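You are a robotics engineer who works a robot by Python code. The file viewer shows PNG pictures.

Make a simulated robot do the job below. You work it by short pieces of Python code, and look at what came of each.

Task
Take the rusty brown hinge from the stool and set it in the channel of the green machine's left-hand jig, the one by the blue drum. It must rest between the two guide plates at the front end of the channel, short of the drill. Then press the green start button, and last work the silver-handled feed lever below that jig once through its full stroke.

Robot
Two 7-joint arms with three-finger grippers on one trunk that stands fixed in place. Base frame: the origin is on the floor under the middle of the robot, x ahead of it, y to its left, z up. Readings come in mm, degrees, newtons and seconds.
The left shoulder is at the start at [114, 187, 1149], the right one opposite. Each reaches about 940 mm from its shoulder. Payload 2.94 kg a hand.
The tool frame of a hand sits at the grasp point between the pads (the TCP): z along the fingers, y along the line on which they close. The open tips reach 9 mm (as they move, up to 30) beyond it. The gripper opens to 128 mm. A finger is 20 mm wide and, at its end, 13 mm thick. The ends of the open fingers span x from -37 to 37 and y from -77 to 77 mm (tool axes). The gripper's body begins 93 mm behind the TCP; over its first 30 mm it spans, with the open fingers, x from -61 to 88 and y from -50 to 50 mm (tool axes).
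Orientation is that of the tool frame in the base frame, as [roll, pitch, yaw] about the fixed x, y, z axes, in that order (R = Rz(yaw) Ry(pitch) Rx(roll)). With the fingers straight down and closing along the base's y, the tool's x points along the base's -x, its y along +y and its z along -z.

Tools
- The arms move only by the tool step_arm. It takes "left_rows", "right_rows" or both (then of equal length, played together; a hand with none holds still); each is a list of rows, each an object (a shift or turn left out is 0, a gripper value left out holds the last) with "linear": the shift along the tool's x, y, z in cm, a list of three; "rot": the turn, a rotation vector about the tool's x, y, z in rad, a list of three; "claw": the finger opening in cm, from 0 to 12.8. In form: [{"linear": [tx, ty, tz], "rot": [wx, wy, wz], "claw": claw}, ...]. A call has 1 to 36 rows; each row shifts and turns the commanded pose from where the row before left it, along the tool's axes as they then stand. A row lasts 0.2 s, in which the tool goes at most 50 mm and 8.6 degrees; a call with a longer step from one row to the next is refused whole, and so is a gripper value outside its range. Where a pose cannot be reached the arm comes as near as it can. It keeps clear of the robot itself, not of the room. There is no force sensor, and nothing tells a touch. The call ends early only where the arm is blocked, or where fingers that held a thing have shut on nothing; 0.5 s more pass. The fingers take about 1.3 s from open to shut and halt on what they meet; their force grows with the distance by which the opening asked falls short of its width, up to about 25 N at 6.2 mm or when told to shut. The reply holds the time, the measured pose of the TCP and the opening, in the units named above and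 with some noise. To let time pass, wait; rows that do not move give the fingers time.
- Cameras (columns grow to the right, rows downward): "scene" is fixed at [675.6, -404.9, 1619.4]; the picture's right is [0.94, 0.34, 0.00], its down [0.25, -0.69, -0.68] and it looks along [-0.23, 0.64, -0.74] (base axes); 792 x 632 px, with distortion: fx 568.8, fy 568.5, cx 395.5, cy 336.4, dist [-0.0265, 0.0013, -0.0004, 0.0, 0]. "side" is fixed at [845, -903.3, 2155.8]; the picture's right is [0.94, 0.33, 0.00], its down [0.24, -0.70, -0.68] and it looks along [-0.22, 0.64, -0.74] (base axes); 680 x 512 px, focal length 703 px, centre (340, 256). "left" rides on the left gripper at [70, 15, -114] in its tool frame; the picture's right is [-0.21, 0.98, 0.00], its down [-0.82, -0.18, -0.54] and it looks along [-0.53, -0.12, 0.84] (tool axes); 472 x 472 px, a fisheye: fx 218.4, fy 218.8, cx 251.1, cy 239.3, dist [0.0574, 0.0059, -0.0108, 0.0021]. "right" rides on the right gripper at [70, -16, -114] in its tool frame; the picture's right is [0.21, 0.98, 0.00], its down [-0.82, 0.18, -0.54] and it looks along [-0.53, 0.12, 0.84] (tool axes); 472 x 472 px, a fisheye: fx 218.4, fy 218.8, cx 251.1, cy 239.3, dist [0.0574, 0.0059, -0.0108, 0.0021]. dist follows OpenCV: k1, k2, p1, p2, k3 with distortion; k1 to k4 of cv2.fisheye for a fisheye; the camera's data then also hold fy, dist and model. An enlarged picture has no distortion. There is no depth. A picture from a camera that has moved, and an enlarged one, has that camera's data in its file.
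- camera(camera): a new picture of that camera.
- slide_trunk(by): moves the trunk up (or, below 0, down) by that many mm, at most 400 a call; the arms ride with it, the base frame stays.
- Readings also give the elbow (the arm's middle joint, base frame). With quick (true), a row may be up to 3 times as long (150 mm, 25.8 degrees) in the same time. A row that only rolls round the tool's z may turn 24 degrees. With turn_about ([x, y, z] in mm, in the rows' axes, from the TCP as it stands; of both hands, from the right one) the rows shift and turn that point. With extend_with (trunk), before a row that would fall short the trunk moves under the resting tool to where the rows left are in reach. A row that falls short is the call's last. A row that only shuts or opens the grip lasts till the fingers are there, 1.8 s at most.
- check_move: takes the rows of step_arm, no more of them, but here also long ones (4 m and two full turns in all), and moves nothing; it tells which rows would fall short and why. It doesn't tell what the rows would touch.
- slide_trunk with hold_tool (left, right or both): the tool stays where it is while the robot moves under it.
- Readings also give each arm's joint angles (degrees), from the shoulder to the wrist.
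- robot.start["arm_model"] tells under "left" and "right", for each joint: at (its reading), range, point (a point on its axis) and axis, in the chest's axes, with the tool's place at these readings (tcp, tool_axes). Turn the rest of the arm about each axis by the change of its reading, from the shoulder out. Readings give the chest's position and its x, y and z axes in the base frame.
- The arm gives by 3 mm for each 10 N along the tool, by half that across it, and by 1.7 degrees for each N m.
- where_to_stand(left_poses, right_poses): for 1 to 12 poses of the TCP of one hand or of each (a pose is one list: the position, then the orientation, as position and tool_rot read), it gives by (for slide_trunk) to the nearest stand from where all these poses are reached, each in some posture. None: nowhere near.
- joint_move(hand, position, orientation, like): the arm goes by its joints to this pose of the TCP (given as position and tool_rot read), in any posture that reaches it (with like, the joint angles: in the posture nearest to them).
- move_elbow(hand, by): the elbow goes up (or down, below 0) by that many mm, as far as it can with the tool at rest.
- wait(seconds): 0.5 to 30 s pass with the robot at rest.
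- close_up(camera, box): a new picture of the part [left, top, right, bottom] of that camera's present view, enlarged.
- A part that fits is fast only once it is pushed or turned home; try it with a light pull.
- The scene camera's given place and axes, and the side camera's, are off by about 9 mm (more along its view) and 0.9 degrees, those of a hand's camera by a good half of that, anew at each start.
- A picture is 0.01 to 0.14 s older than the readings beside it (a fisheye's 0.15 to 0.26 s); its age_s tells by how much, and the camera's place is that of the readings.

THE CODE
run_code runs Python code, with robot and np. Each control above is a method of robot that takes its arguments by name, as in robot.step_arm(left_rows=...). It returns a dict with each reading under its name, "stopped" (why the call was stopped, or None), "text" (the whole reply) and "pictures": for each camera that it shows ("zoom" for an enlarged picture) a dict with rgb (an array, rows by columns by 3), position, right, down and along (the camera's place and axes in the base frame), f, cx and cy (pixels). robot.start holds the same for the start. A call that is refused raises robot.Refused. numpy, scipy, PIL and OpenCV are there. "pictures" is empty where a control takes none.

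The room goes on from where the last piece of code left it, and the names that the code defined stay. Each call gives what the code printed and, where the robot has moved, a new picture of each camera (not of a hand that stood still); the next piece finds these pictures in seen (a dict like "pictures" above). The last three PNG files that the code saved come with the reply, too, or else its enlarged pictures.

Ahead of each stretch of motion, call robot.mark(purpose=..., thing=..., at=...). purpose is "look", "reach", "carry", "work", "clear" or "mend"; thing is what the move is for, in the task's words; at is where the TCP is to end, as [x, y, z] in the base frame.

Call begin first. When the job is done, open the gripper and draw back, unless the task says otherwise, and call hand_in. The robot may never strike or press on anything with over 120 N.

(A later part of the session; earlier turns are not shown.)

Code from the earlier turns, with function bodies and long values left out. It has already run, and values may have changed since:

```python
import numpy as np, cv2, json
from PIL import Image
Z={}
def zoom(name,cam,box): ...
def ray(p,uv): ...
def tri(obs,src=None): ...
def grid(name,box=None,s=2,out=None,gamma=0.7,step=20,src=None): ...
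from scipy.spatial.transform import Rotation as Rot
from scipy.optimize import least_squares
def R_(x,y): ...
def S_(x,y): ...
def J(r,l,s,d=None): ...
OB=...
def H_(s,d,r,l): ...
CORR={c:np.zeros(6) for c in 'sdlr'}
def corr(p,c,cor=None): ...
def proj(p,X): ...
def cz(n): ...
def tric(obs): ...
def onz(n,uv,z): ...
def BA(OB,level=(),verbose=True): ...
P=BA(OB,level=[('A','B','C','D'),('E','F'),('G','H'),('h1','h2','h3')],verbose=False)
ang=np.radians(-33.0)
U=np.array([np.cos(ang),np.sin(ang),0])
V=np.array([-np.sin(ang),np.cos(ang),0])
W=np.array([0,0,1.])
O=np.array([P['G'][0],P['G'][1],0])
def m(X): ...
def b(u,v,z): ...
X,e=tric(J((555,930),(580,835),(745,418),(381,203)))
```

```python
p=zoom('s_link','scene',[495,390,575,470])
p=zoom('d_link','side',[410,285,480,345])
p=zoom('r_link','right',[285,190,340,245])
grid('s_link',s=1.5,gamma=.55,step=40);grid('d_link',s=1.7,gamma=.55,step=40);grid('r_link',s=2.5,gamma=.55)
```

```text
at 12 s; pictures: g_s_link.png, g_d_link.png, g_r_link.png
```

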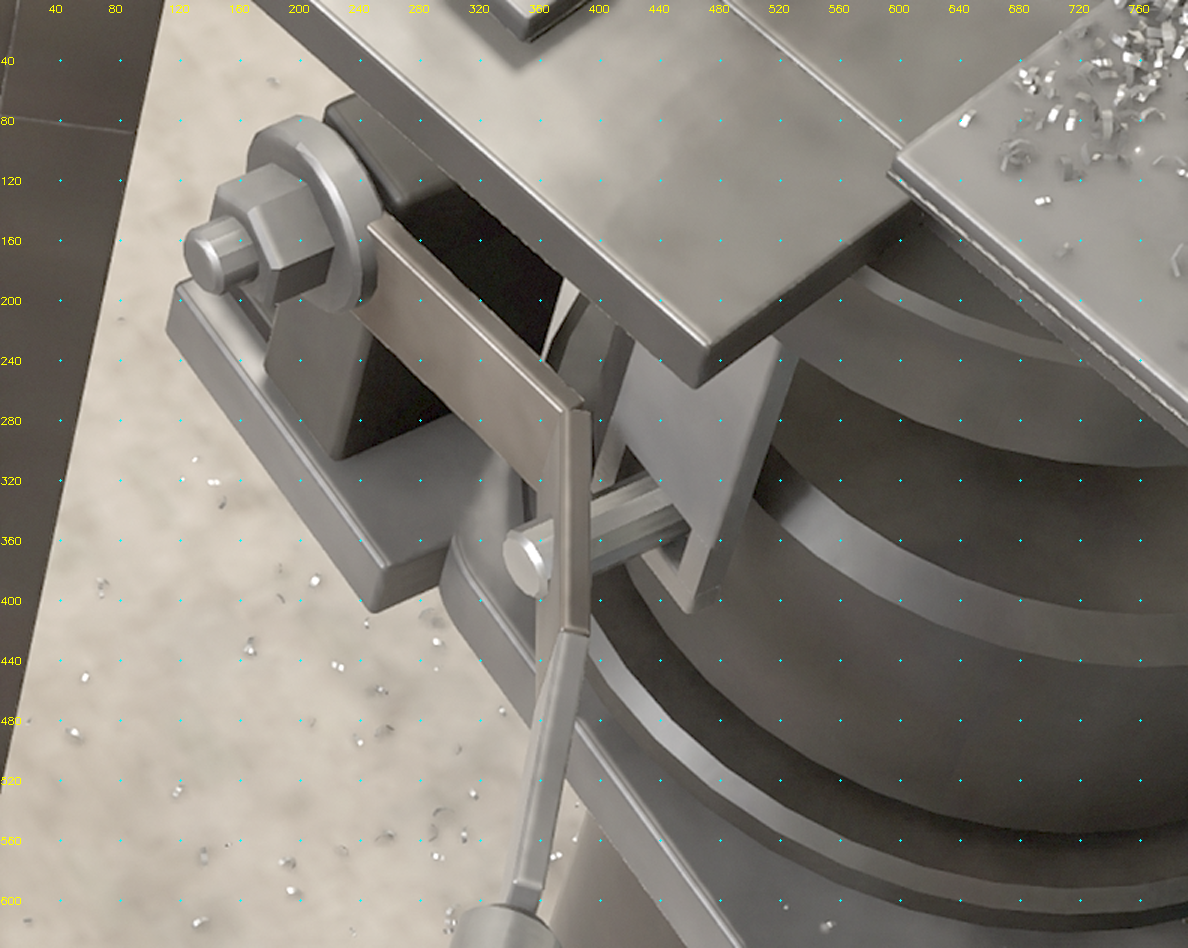

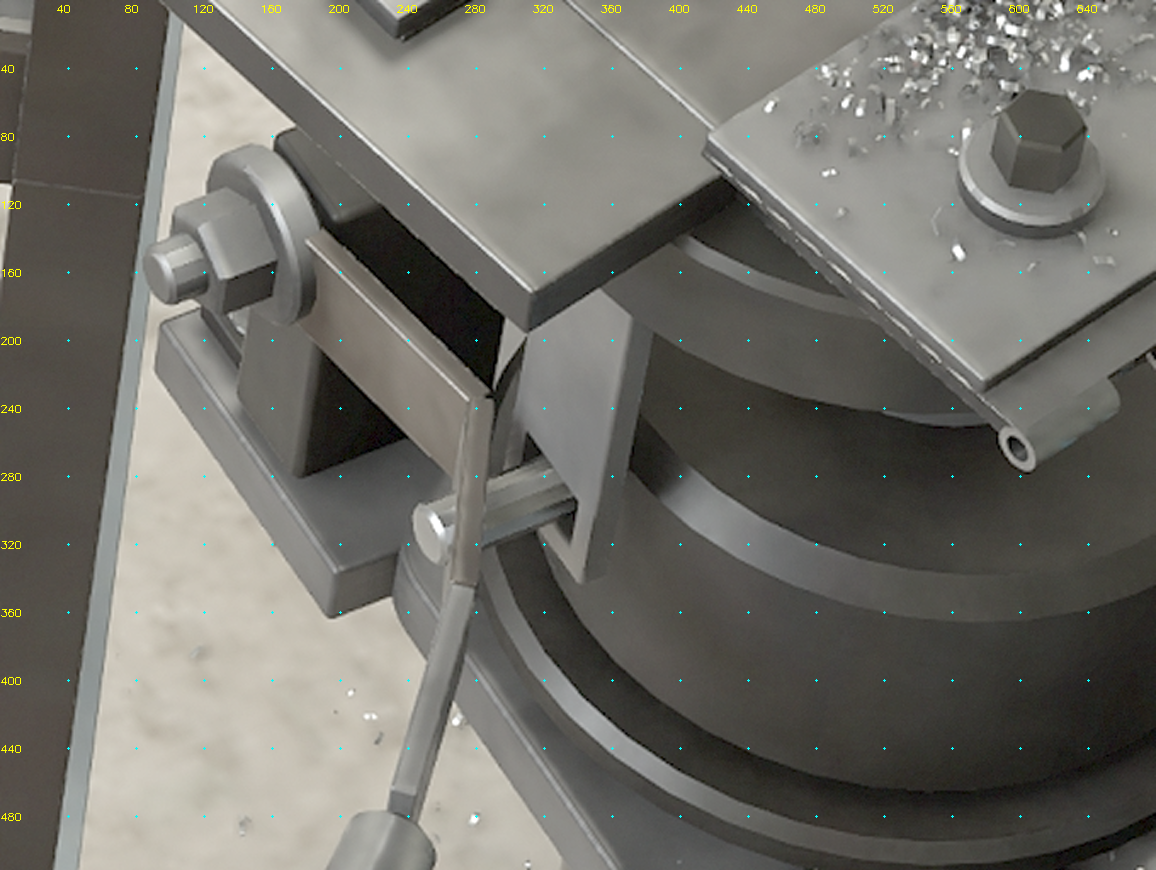

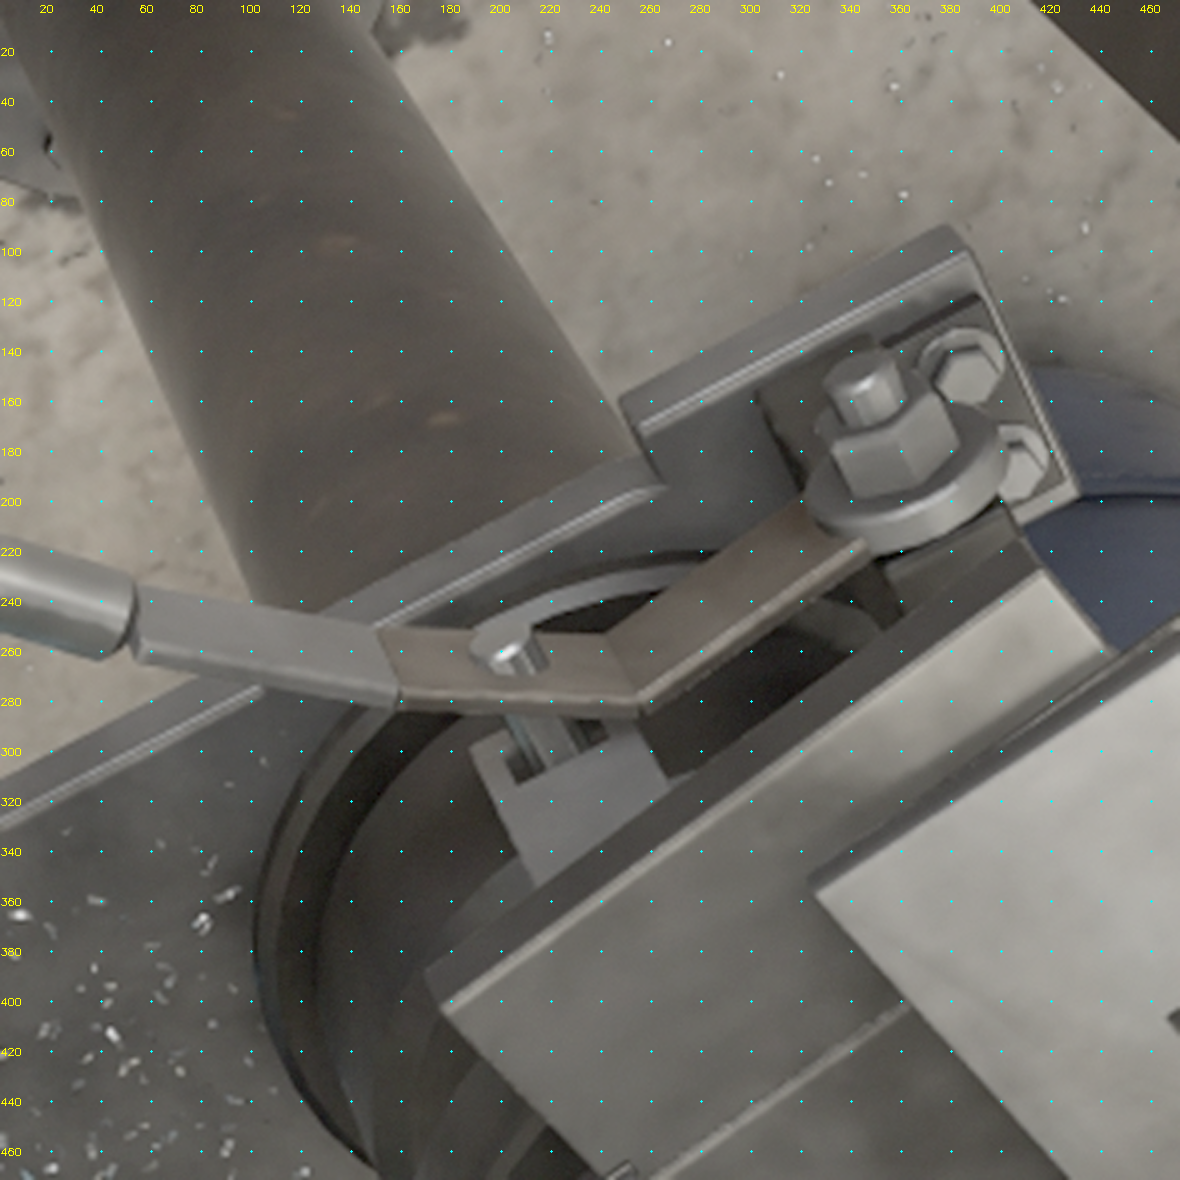

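```python
def show(n,obs):
    X,e=tric(obs);print(n,X,m(X),e);return X
def L_(s,d,r): return {'s_link':(s[0]/1.5-.5,s[1]/1.5-.5),'d_link':(d[0]/1.7-.5,d[1]/1.7-.5),'r_link':R_(*r)}
show('pin',L_((522,562),(430,532),(502,640)))
show('piv',L_((202,262),(160,272),(860,372)))
show('bend1',L_((573,408),(481,398),(640,708)))
show('bend2',L_((575,632),(464,584),(398,702)))
show('bar_end',L_((528,882),(402,793),(140,657)))
show('h0',{'s_lever':(338,355),'l_lever':(186,214),'r_jig':(116,183)})
show('green',{'s_btn':(172,417),'d_btn':(194,325)})
show('red',{'s_btn':(264,491),'d_btn':(262,396),'l_btn':(177,189)})
show('lamp',{'s_btn':(295,247),'d_btn':(274,200)})
show('lab_tl',{'s_btn':(199,239),'d_btn':(211,181)})
show('lab_bl',{'s_btn':(179,321),'d_btn':(199,245)})
p=zoom('d_head','side',[420,110,680,480])
p=zoom('r_head2','right',[160,260,280,380])
p=zoom('r_head3','right',[290,230,410,350])
p=zoom('l_head2','left',[215,245,335,345])
grid('r_head2',s=2);grid('r_head3',s=2);grid('l_head2',s=2)
```

```text
pin [709.91 245.37 685.97] [-25.81 -24.23 685.97] [0.1, 0.1, 0.1]
piv [647.92 286.84 685.83] [-100.4   -23.21  685.83] [0.4, 0.3, 0.1]
bend1 [712.03 269.12 697.88] [-36.98  -3.16 697.88] [0.2, 0.1, 0.2]
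bend2 [719.8  226.38 698.71] [ -7.18 -34.77 698.71] [0.2, 0.2, 0.3]
bar_end [721.03 178.87 698.59] [ 19.72 -73.94 698.59] [0.3, 0.8, 0.6]
h0 [719.59 177.86 685.99] [ 19.07 -75.58 685.99] [1.2, 0.8, 1.8]
green [ 683.74  498.75 1018.56] [-185.76  174.02 1018.56] [0.4, 0.4]
red [ 715.74  465.67 1020.65] [-140.91  163.7  1020.65] [0.1, 0.2, 0.1]
lamp [ 705.22  487.4  1090.95] [-161.57  176.2  1090.95] [0.2, 0.2]
lab_tl [ 678.3   519.18 1068.95] [-201.45  188.2  1068.95] [0.1, 0.1]
lab_bl [ 678.54  515.37 1042.12] [-199.18  185.13 1042.12] [0.3, 0.3]
at 12 s; pictures: g_r_head2.png, g_r_head3.png, g_l_head2.png
```

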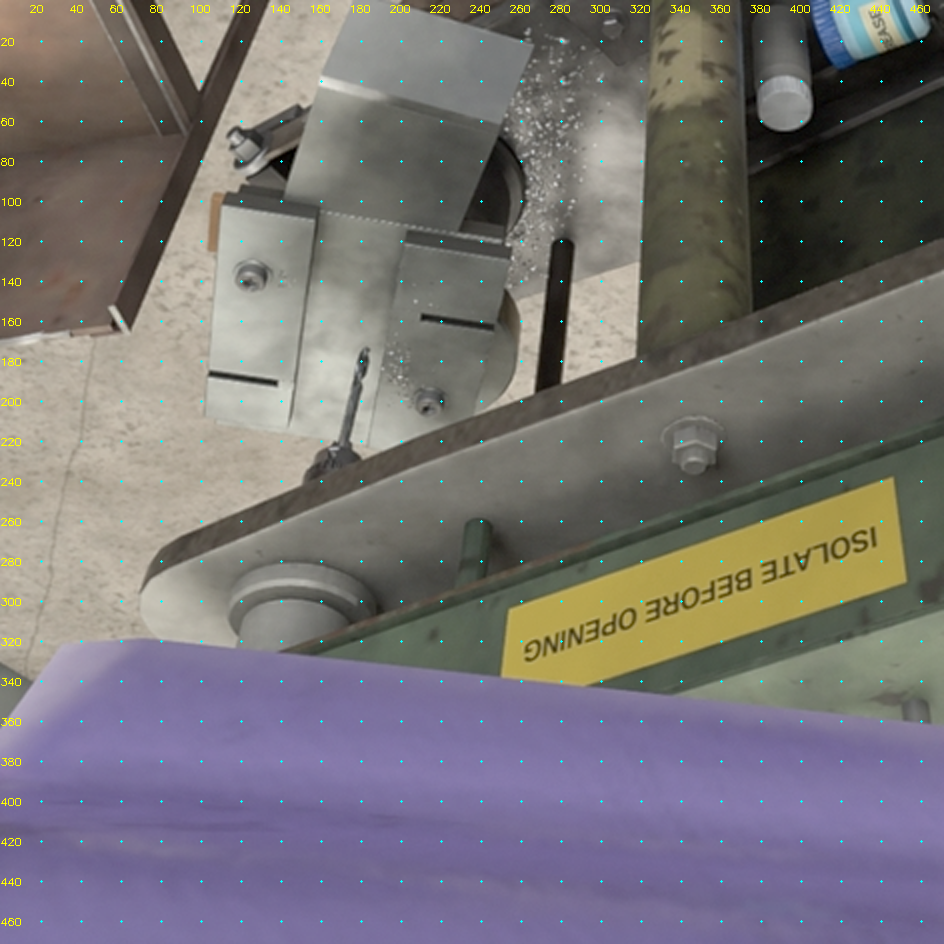

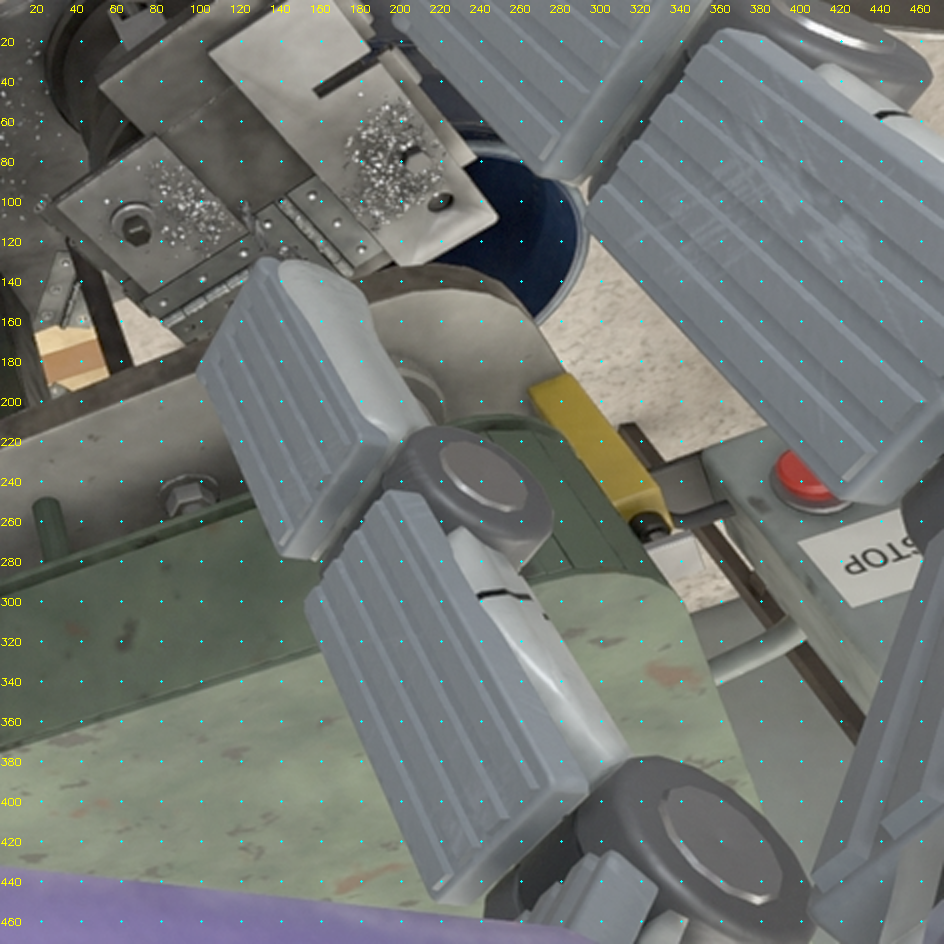

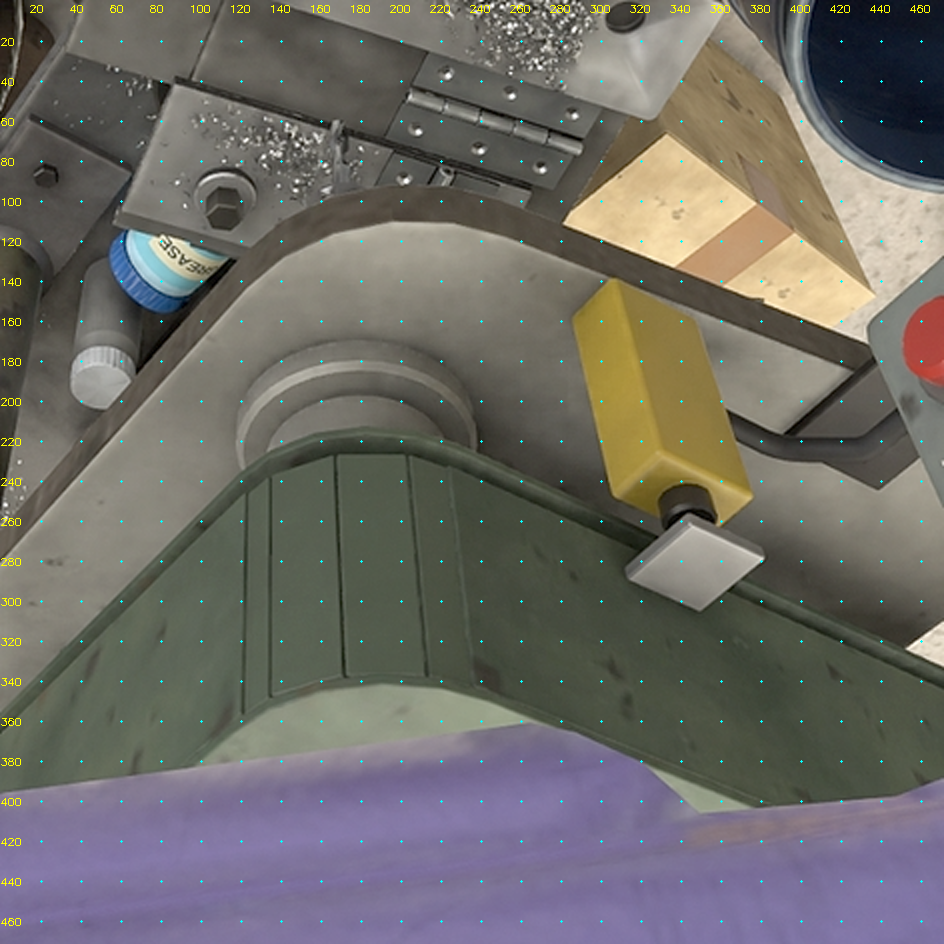

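View /workdir/runs/start0/d_head.png

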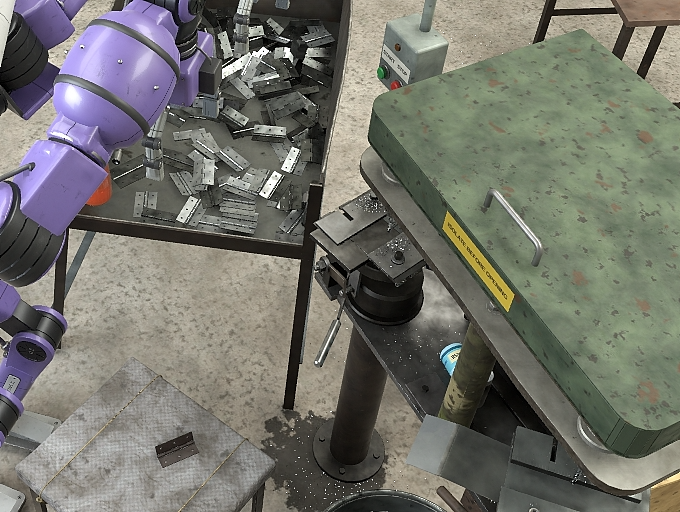

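```python
def T_(x,y):return (x/2-.5,y/2-.5)
show('ylab_tl',{'s_head':(484,461),'d_head':(447,210),'r_head2':T_(893,477)})
show('ylab_bl',{'s_head':(457,506),'d_head':(442,229),'r_head2':T_(907,581)})
show('ylab_tr',{'d_head':(514,294),'r_head2':T_(508,609)})
show('rust',{'s_head':(316,157),'r_head3':T_(672,676)})
show('post_foot',{'s_head':(419,509),'r_head3':T_(47,507)})
# lines by plane intersection
def line(o1,o2):
    ns=[];ds=[]
    for n,a,c in (o1,o2):
        o,d1=ray(cz(n),a);_,d2=ray(cz(n),c);nn=np.cross(d1,d2);nn/=np.linalg.norm(nn);ns.append(nn);ds.append(nn@o)
    n,a,c=o1;out=[]
    for q in (a,c):
        o,d=ray(cz(n),q);out.append(o+d*(ds[1]-ns[1]@o)/(ns[1]@d))
    return np.array(out)
l=line(('s_head',(205,363),(420,625)),('l_head2',T_(240,298),T_(0,556)));print('plate top edge',l,m(l))
zt=l[:,2].mean()
for q in [(0,556),(240,298),(290,252),(350,226),(420,221),(490,235),(600,277),(840,368)]:
    X=onz('l_head2',T_(*q),zt);print(q,X,m(X))
Z['s_full']=robot.start['pictures']['scene'];Z['d_full']=robot.start['pictures']['side'];Z['l_full']=robot.start['pictures']['left'];Z['r_full']=robot.start['pictures']['right']
p=zoom('s_hand','scene',[260,60,460,350]);p=zoom('s_hand2','scene',[380,0,540,200]);p=zoom('d_hand','side',[200,0,440,240])
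```

```text
ylab_tl [ 858.01  140.68 1069.65] [ 155.41  -31.36 1069.65] [10.7, 9.4, 19.1]
ylab_bl [ 856.59  119.34 1077.15] [ 165.84  -50.04 1077.15] [9.8, 9.7, 18.6]
ylab_tr [ 970.23   13.03 1065.99] [ 319.05  -77.3  1065.99] [13.6, 13.6]
rust [ 747.45  365.09 1103.47] [ -59.53   96.63 1103.47] [0.6, 0.6]
post_foot [862.18 198.45 968.41] [127.44  19.35 968.41] [0.2, 0.2]
plate top edge [[713.25 291.49 963.79]
 [876.38 134.71 933.13]] [[-48.13  16.27 963.79]
 [174.07 -26.37 933.13]]
(0, 556) [828.73 175.73 948.46] [111.77 -17.91 948.46]
(240, 298) [730.34 284.12 948.46] [-29.79  19.4  948.46]
(290, 252) [715.72 302.82 948.46] [-52.23  27.12 948.46]
(350, 226) [709.73 322.12 948.46] [-67.77  40.05 948.46]
(420, 221) [712.27 342.47 948.46] [-76.72  58.5  948.46]
(490, 235) [721.95 361.68 948.46] [-79.06  79.88 948.46]
(600, 277) [745.3  391.5  948.46] [-75.72 117.61 948.46]
(840, 368) [799.22 460.74 948.46] [-68.22 205.04 948.46]
at 12 s; pictures: s_hand.png, s_hand2.png, d_hand.png
```

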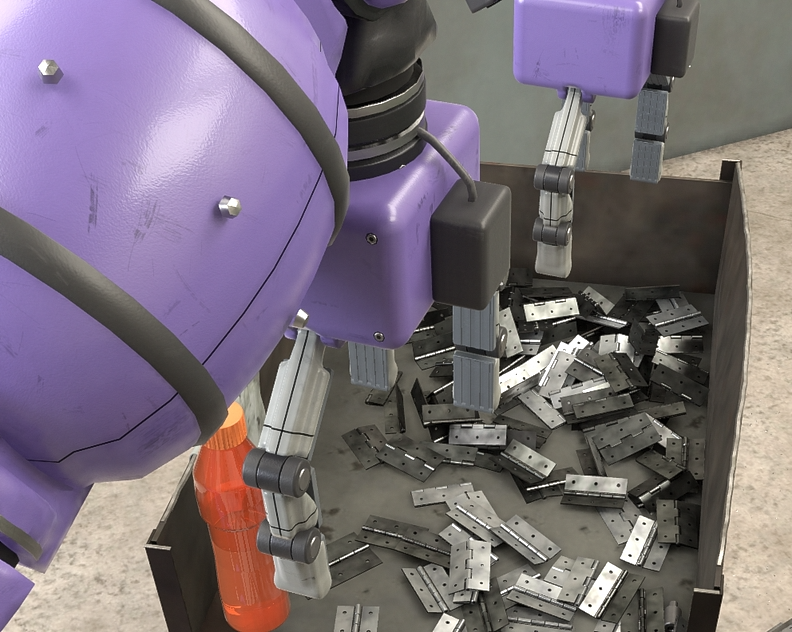

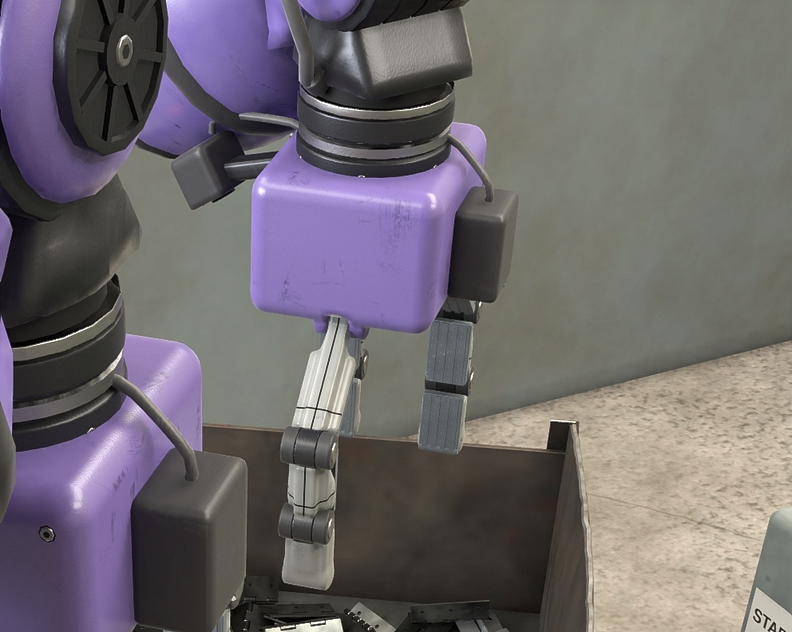

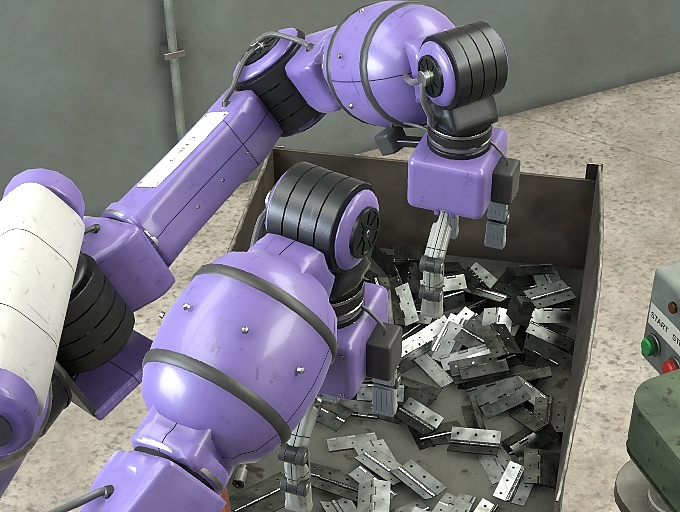

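```python
show('ylab_tl',{'s_head':(484,461),'d_head':(447,210),'r_head2':T_(907,581)})
show('ylab_bl',{'s_head':(457,506),'d_head':(442,229),'r_head2':T_(893,477)})
show('ylab_br',{'d_head':(508,313),'r_head2':T_(508,609)})
for zt in (966,):
    print('plate',zt)
    for q in [(0,556),(240,298),(290,252),(350,226),(420,221),(490,235),(600,277),(840,368)]:
        X=onz('l_head2',T_(*q),zt);print('l',q,X,m(X))
    for q in [(420,618),(205,358),(190,335),(189,315),(200,298)]:
        X=onz('s_head',q,zt);print('s',q,X,m(X))
    for q in [(170,568),(940,272)]:
        X=onz('r_head2',T_(*q),zt);print('r',q,X,m(X))
print('cover')
for q in [(650,620),(247,215),(238,190),(243,170),(260,162),(690,20)]:
    X=onz('s_head',q,1103);print('s',q,X,m(X))
p=zoom('s_tray','scene',[230,230,530,430]);p=zoom('r_tray','right',[320,30,470,240]);p=zoom('l_tray','left',[180,0,400,220])
```

```text
ylab_tl [ 857.89  131.2  1092.08] [ 160.47  -39.39 1092.08] [0.7, 0.7, 0.3]
ylab_bl [ 857.93  130.49 1051.98] [ 160.89  -39.96 1051.98] [0.5, 0.6, 0.2]
ylab_br [ 973.52    4.09 1053.22] [ 326.67  -83.01 1053.22] [0.1, 0.1]
plate 966
l (0, 556) [808.18 185.27 966.  ] [ 89.33 -21.11 966.  ]
l (240, 298) [714.7  288.24 966.  ] [-45.15  14.34 966.  ]
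l (290, 252) [700.81 306.   966.  ] [-66.47  21.67 966.  ]
l (350, 226) [695.12 324.34 966.  ] [-81.23  33.95 966.  ]
l (420, 221) [697.53 343.68 966.  ] [-89.74  51.48 966.  ]
l (490, 235) [706.73 361.92 966.  ] [-91.96  71.79 966.  ]
l (600, 277) [728.91 390.26 966.  ] [-88.79 107.64 966.  ]
l (840, 368) [780.13 456.04 966.  ] [-81.66 190.7  966.  ]
s (420, 618) [866.49 114.24 966.  ] [176.92 -48.92 966.  ]
s (205, 358) [712.39 294.26 966.  ] [-50.36  18.13 966.  ]
s (190, 335) [698.58 314.62 966.  ] [-73.03  27.68 966.  ]
s (189, 315) [694.66 335.87 966.  ] [-87.89  43.37 966.  ]
s (200, 298) [699.7  357.39 966.  ] [-95.39  64.16 966.  ]
r (170, 568) [1128.4  -154.27  966.  ] [ 542.82 -131.47  966.  ]
r (940, 272) [839.82 155.39 966.  ] [132.14 -28.93 966.  ]
cover
s (650, 620) [ 929.29   41.19 1103.  ] [ 269.38  -75.98 1103.  ]
s (247, 215) [ 711.16  287.13 1103.  ] [ -47.51   11.48 1103.  ]
s (238, 190) [ 702.48  311.35 1103.  ] [ -67.99   27.06 1103.  ]
s (243, 170) [ 702.91  334.14 1103.  ] [ -80.03   46.41 1103.  ]
s (260, 162) [ 712.57  346.74 1103.  ] [ -78.8    62.24 1103.  ]
s (690, 20) [1001.3   635.01 1103.  ] [   6.35  461.25 1103.  ]
at 12 s; pictures: s_tray.png, r_tray.png, l_tray.png
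```

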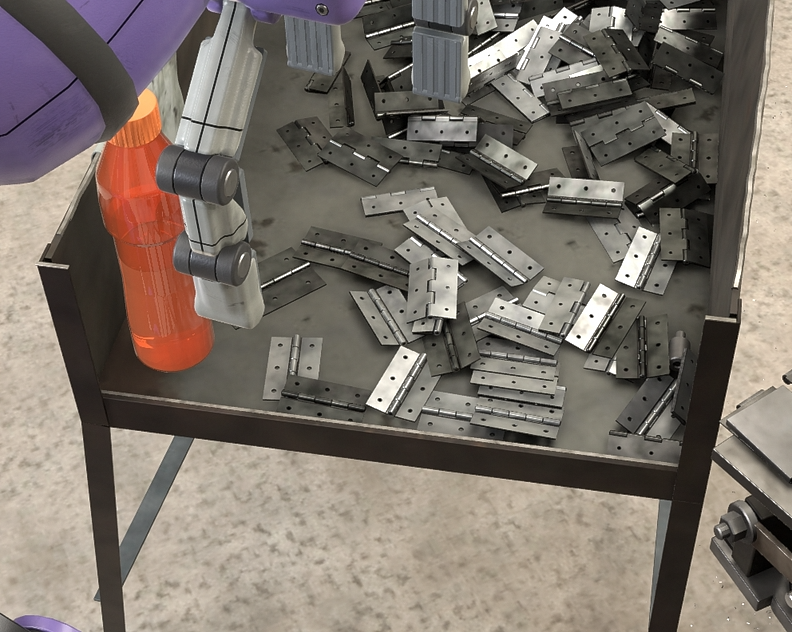

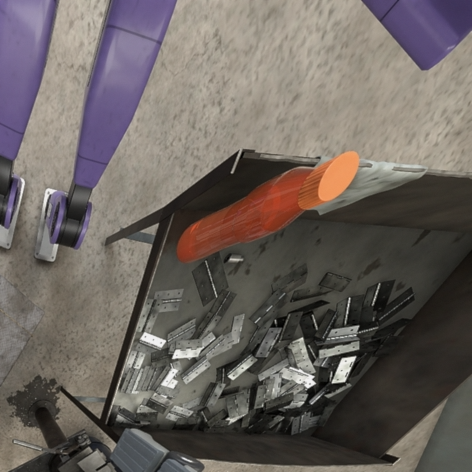

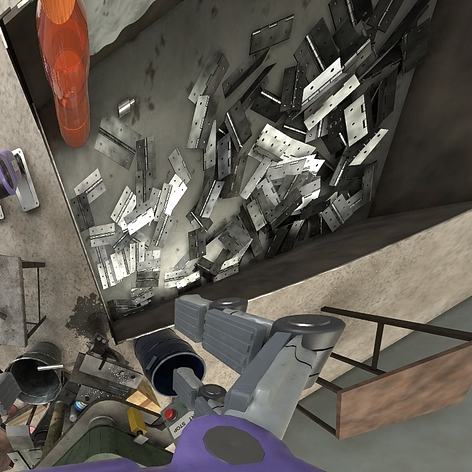

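```python
show('tray_FR_top',{'s_jig':(199,86),'d_jig':(181,61),'l_jig':(278,99)})
show('tray_FL_top',{'s_tray':(38,264),'r_tray':(241,150)})
show('tray_BR_top',{'s_hand':(741,161),'d_hand':(600,165),'r_tray':(394,455)})
show('tray_lip_L',{'s_tray':(104,394),'r_tray':(172,215)})
show('tray_lip_R',{'s_tray':(677,466),'r_jig':(316,107)})
show('bottle_top',{'s_tray':(135,102),'r_tray':(339,176)})
show('stool_far',{'s_full':(329,499),'d_full':(286,370),'r_full':(290,92),'l_full':(174,110)})
show('stool_right',{'s_full':(467,607),'d_full':(387,445),'r_full':(236,177),'l_full':(173,200)})
for q in [(216,54),(171,135)]: print(onz('r_full',q,498))
show('bucket_c',{'r_full':(209,214),'l_full':(181,241)})
print([onz('r_full',q,300) for q in [(176,212),(243,215),(209,182),(209,245)]])
show('rjig_chute',{'r_head2':T_(532,42),'s_full':(644,591),'d_head':(426,415)})
show('rjig_chute2',{'r_head':(89,158),'d_head':(406,467)})
print(robot.start['text'])
```

```text
tray_FR_top [626.44 383.9  813.38] [-171.27   46.49  813.38] [0.6, 1.3, 1.8]
tray_FL_top [ 84.68 293.52 781.79] [-576.4  -324.38  781.79] [1.2, 1.2]
tray_BR_top [ 469.53 1270.72  753.01] [-785.86  704.78  753.01] [10.9, 5.6, 5.4]
tray_lip_L [108.68 301.2  622.73] [-560.46 -304.86  622.73] [0.5, 0.5]
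tray_lip_R [601.72 381.98 634.19] [-190.95   31.42  634.19] [2.3, 2.3]
bottle_top [135.73 388.23 886.52] [-585.17 -217.14  886.52] [2.9, 2.9]
stool_far [327.47  95.36 470.69] [-264.85 -358.33  470.69] [8.1, 10.4, 26.9, 10.0]
stool_right [676.84 -31.07 482.96] [  97.01 -274.08  482.96] [2.5, 2.3, 8.3, 5.3]
[ 224.14 -204.82  498.  ]
[ 552.59 -324.72  498.  ]
bucket_c [ 945.14 -139.31  350.4 ] [ 380.98 -218.73  350.4 ] [1.5, 1.5]
[array([ 995.  , -330.22,  300.  ]), array([936.4 ,  38.68, 300.  ]), array([ 789.1 , -168.96,  300.  ]), array([1172.96, -119.71,  300.  ])]
rjig_chute [908.52 -24.8  785.09] [ 287.9  -142.64  785.09] [1.3, 0.3, 1.0]
rjig_chute2 [ 898.53 -122.09  783.54] [ 332.51 -229.68  783.54] [1.3, 1.3]
time_s: 0.0
left_position: [485.7, 351.0, 1184.0]
left_tool_rot: [180.0, 0.0, -180.0]
left_finger_gap: 128.0
left_joint angles: [143.9, 100.9, -77.4, 102.0, -65.1, 115.2, -142.1]
left_elbow: [230.6, 511.1, 1264.9]
right_position: [486.4, -20.3, 1254.6]
right_tool_rot: [180.0, 0.0, -180.0]
right_finger_gap: 128.1
right_joint angles: [148.3, 56.4, -64.2, 91.5, -57.9, 115.2, -101.1]
right_elbow: [404.0, -307.3, 1337.1]
trunk travel left (down, up): [-340.0, 207.0]
chest position: [67.6, -0.8, 1134.6]
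chest axes: [[0.843, 0.0003, -0.538], [-0.0004, 1.0, 0.0], [0.538, 0.0002, 0.843]]
at 12 s; pictures: none, as the robot has not moved
```

```python
def Rm(rpy): return Rot.from_euler('xyz',rpy,degrees=True).as_matrix()
def rpy(R): return Rot.from_matrix(R).as_euler('xyz',degrees=True)
ST=robot.start
def pose(r,h): return np.array(r[h+'_position'],float),Rm(r[h+'_tool_rot'])
def boxedges(lo,hi):
    c=[np.array([x,y,z],float) for x in (lo[0],hi[0]) for y in (lo[1],hi[1]) for z in (lo[2],hi[2])]
    return [(c[i],c[j]) for i in range(8) for j in range(i) if bin(i^j).count('1')==1]
def overlay(name,segs,s=1.5,out=None,gamma=.8,col=(255,0,0)):
    p=cz(name);im=(255*(p['rgb']/255.)**gamma).astype(np.uint8);im=cv2.resize(im,None,fx=s,fy=s,interpolation=cv2.INTER_CUBIC)
    for a,c in segs:
        pts=proj(p,np.linspace(a,c,8));pts=np.round(((pts+.5)*s-.5)*16).astype(np.int32)
        cv2.polylines(im,[pts],False,col,1,cv2.LINE_AA,4)
    Image.fromarray(im).save(out or 'o_'+name+'.png')
def handsegs(t,R):
    E=boxedges((-44,-50,-160),(44,50,-93))+boxedges((-61,-20,-150),(-44,20,-100))+boxedges((-10,-77,-15),(10,-64,9))+boxedges((17,64,-15),(37,77,9))+boxedges((-37,64,-15),(-17,77,9))+boxedges((-40,-45,-278),(40,45,-198))
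    return [(t+R@a,t+R@c) for a,c in E]
sg=handsegs(*pose(ST,'left'))+handsegs(*pose(ST,'right'))
overlay('s_hand2',sg);overlay('d_hand',sg);overlay('l_full',handsegs(*pose(ST,'left'))[24:60],s=2.5)
```

```text
at 12 s; pictures: o_s_hand2.png, o_d_hand.png, o_l_full.png
```

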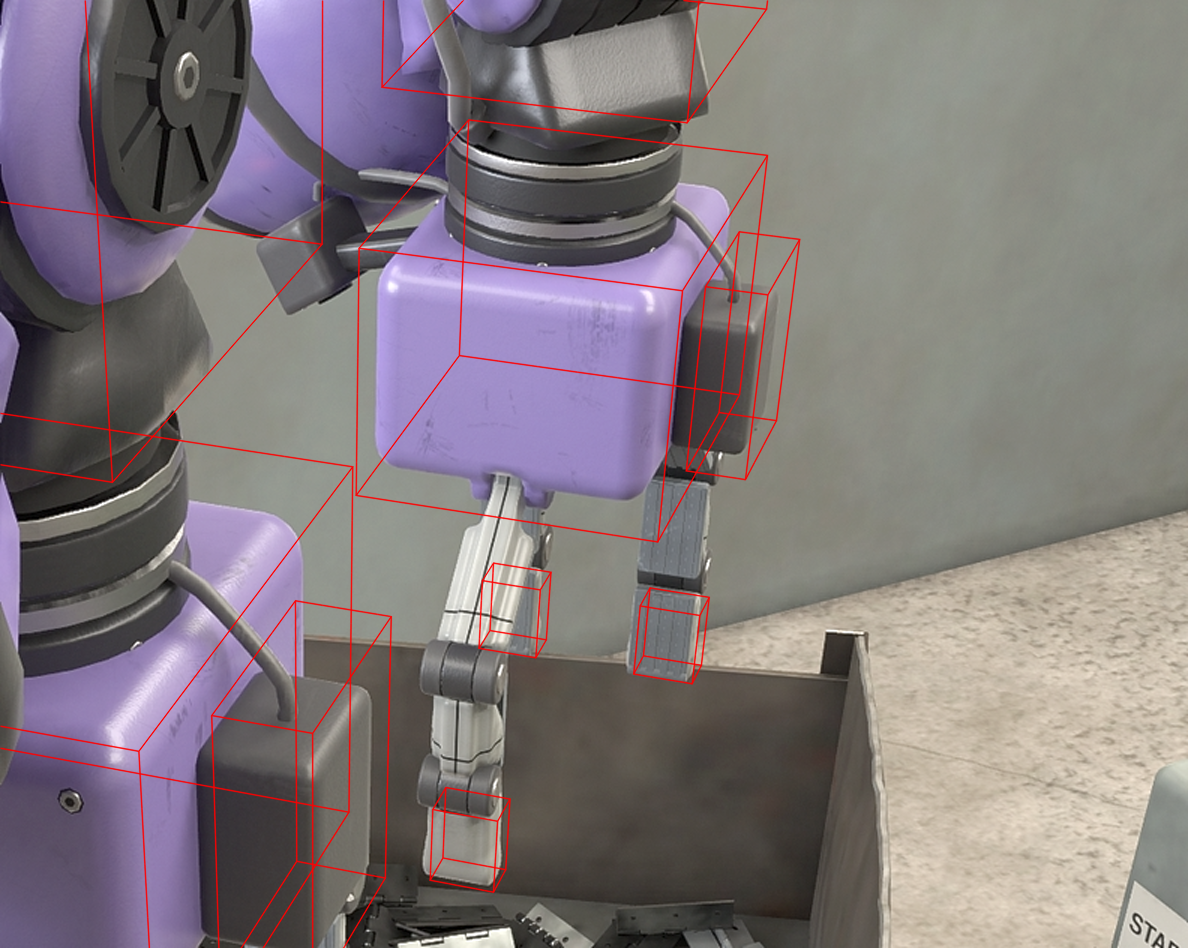

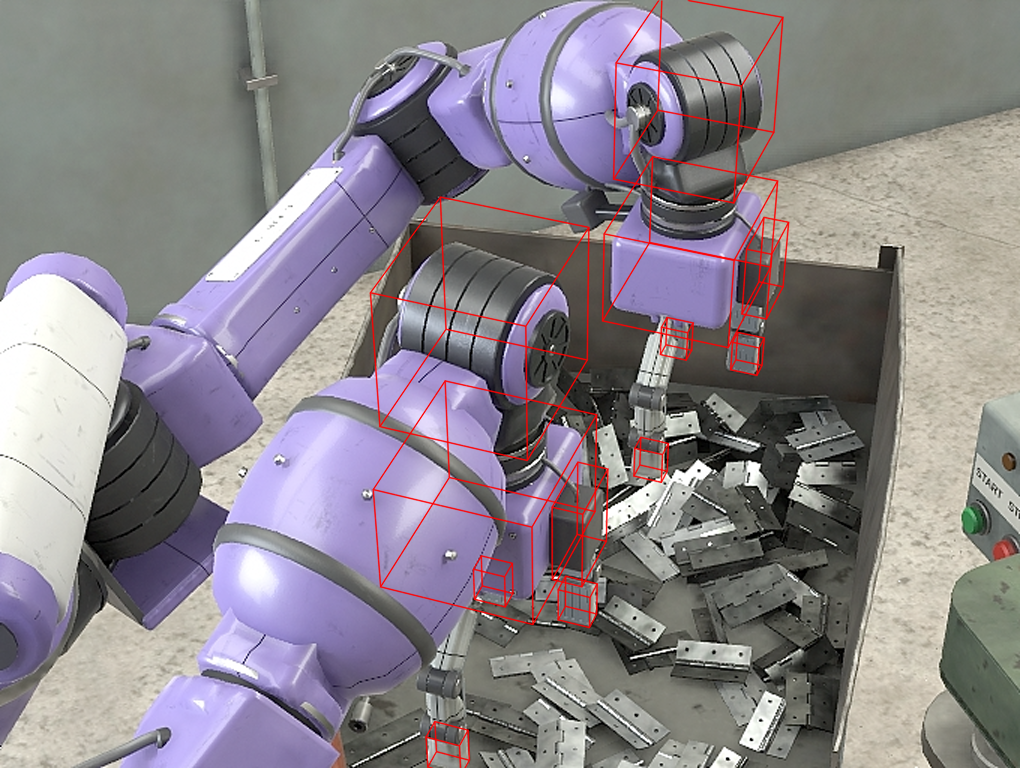

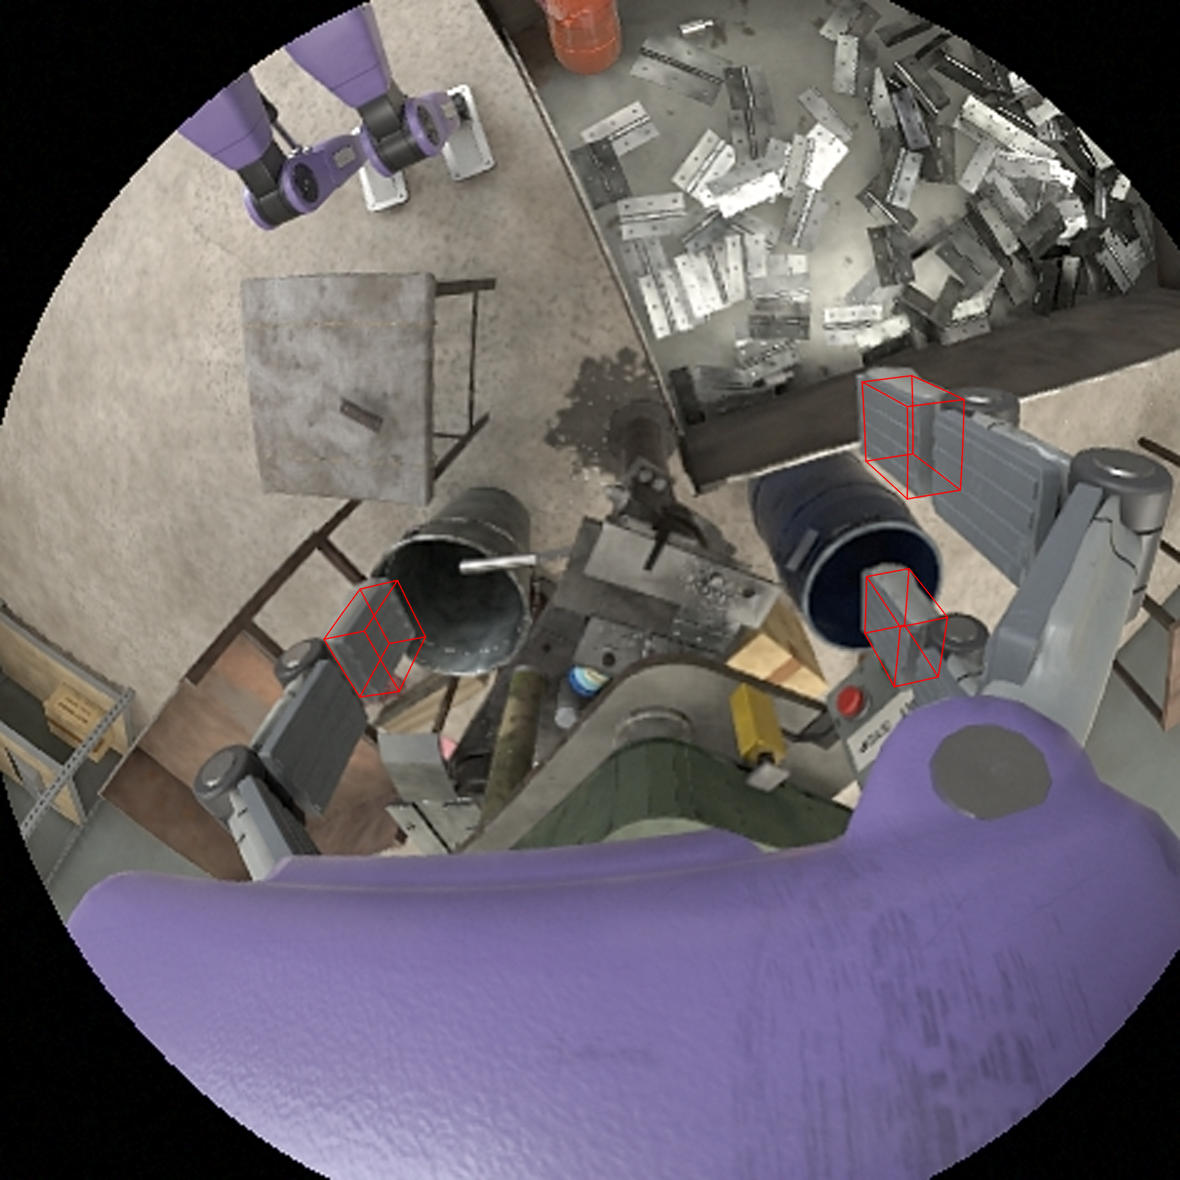

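```python
ha=(P['h3']-P['h1']);ha[2]=0;ha/=np.linalg.norm(ha);hn=np.cross(W,ha);print(np.degrees(np.arctan2(ha[1],ha[0])))
def hc(X): X=np.asarray(X)-P['h2'];return np.stack([X@ha,X@hn,X@W],-1)
for k in ['h1','h3','hf1','hf2','hu1','hu2']: print(k,hc(P[k]))
def H3(s,d,r): return {'s_hinge':s,'d_hinge':d,'r_hinge':r}
for o in [H3((248,307),(211,247),(228,198)),H3((364,250),(311,206),(262,256)),H3((479,193),(410,163),(296,311)),H3((220,375),(185,308),(204,187))]:
    X,e=tric(o);print(hc(X),e)
grid('r_hinge',[150,150,340,380],s=5,gamma=.55,step=10);grid('l_hinge',[130,160,360,350],s=5,gamma=.55,step=10);grid('s_hinge',[170,120,610,500],s=2.5,gamma=.55)
```

```text
45.08051325474584
h1 [-27.49   0.06  -0.13]
h3 [27.55  0.06 -0.14]
hf1 [-37.37  -8.64  -0.62]
hf2 [37.74 -8.76 -0.89]
hu1 [-37.34  24.99  23.08]
hu2 [37.9  25.47 20.84]
[-27.28  20.94  14.62] [0.2, 0.1, 0.2]
[ 0.22 20.85 14.47] [0.3, 0.1, 0.4]
[27.88 21.29 14.05] [0.3, 0.1, 0.3]
[-37.41  13.53   4.44] [0.3, 0.7, 0.9]
at 12 s; pictures: g_r_hinge.png, g_l_hinge.png, g_s_hinge.png
```

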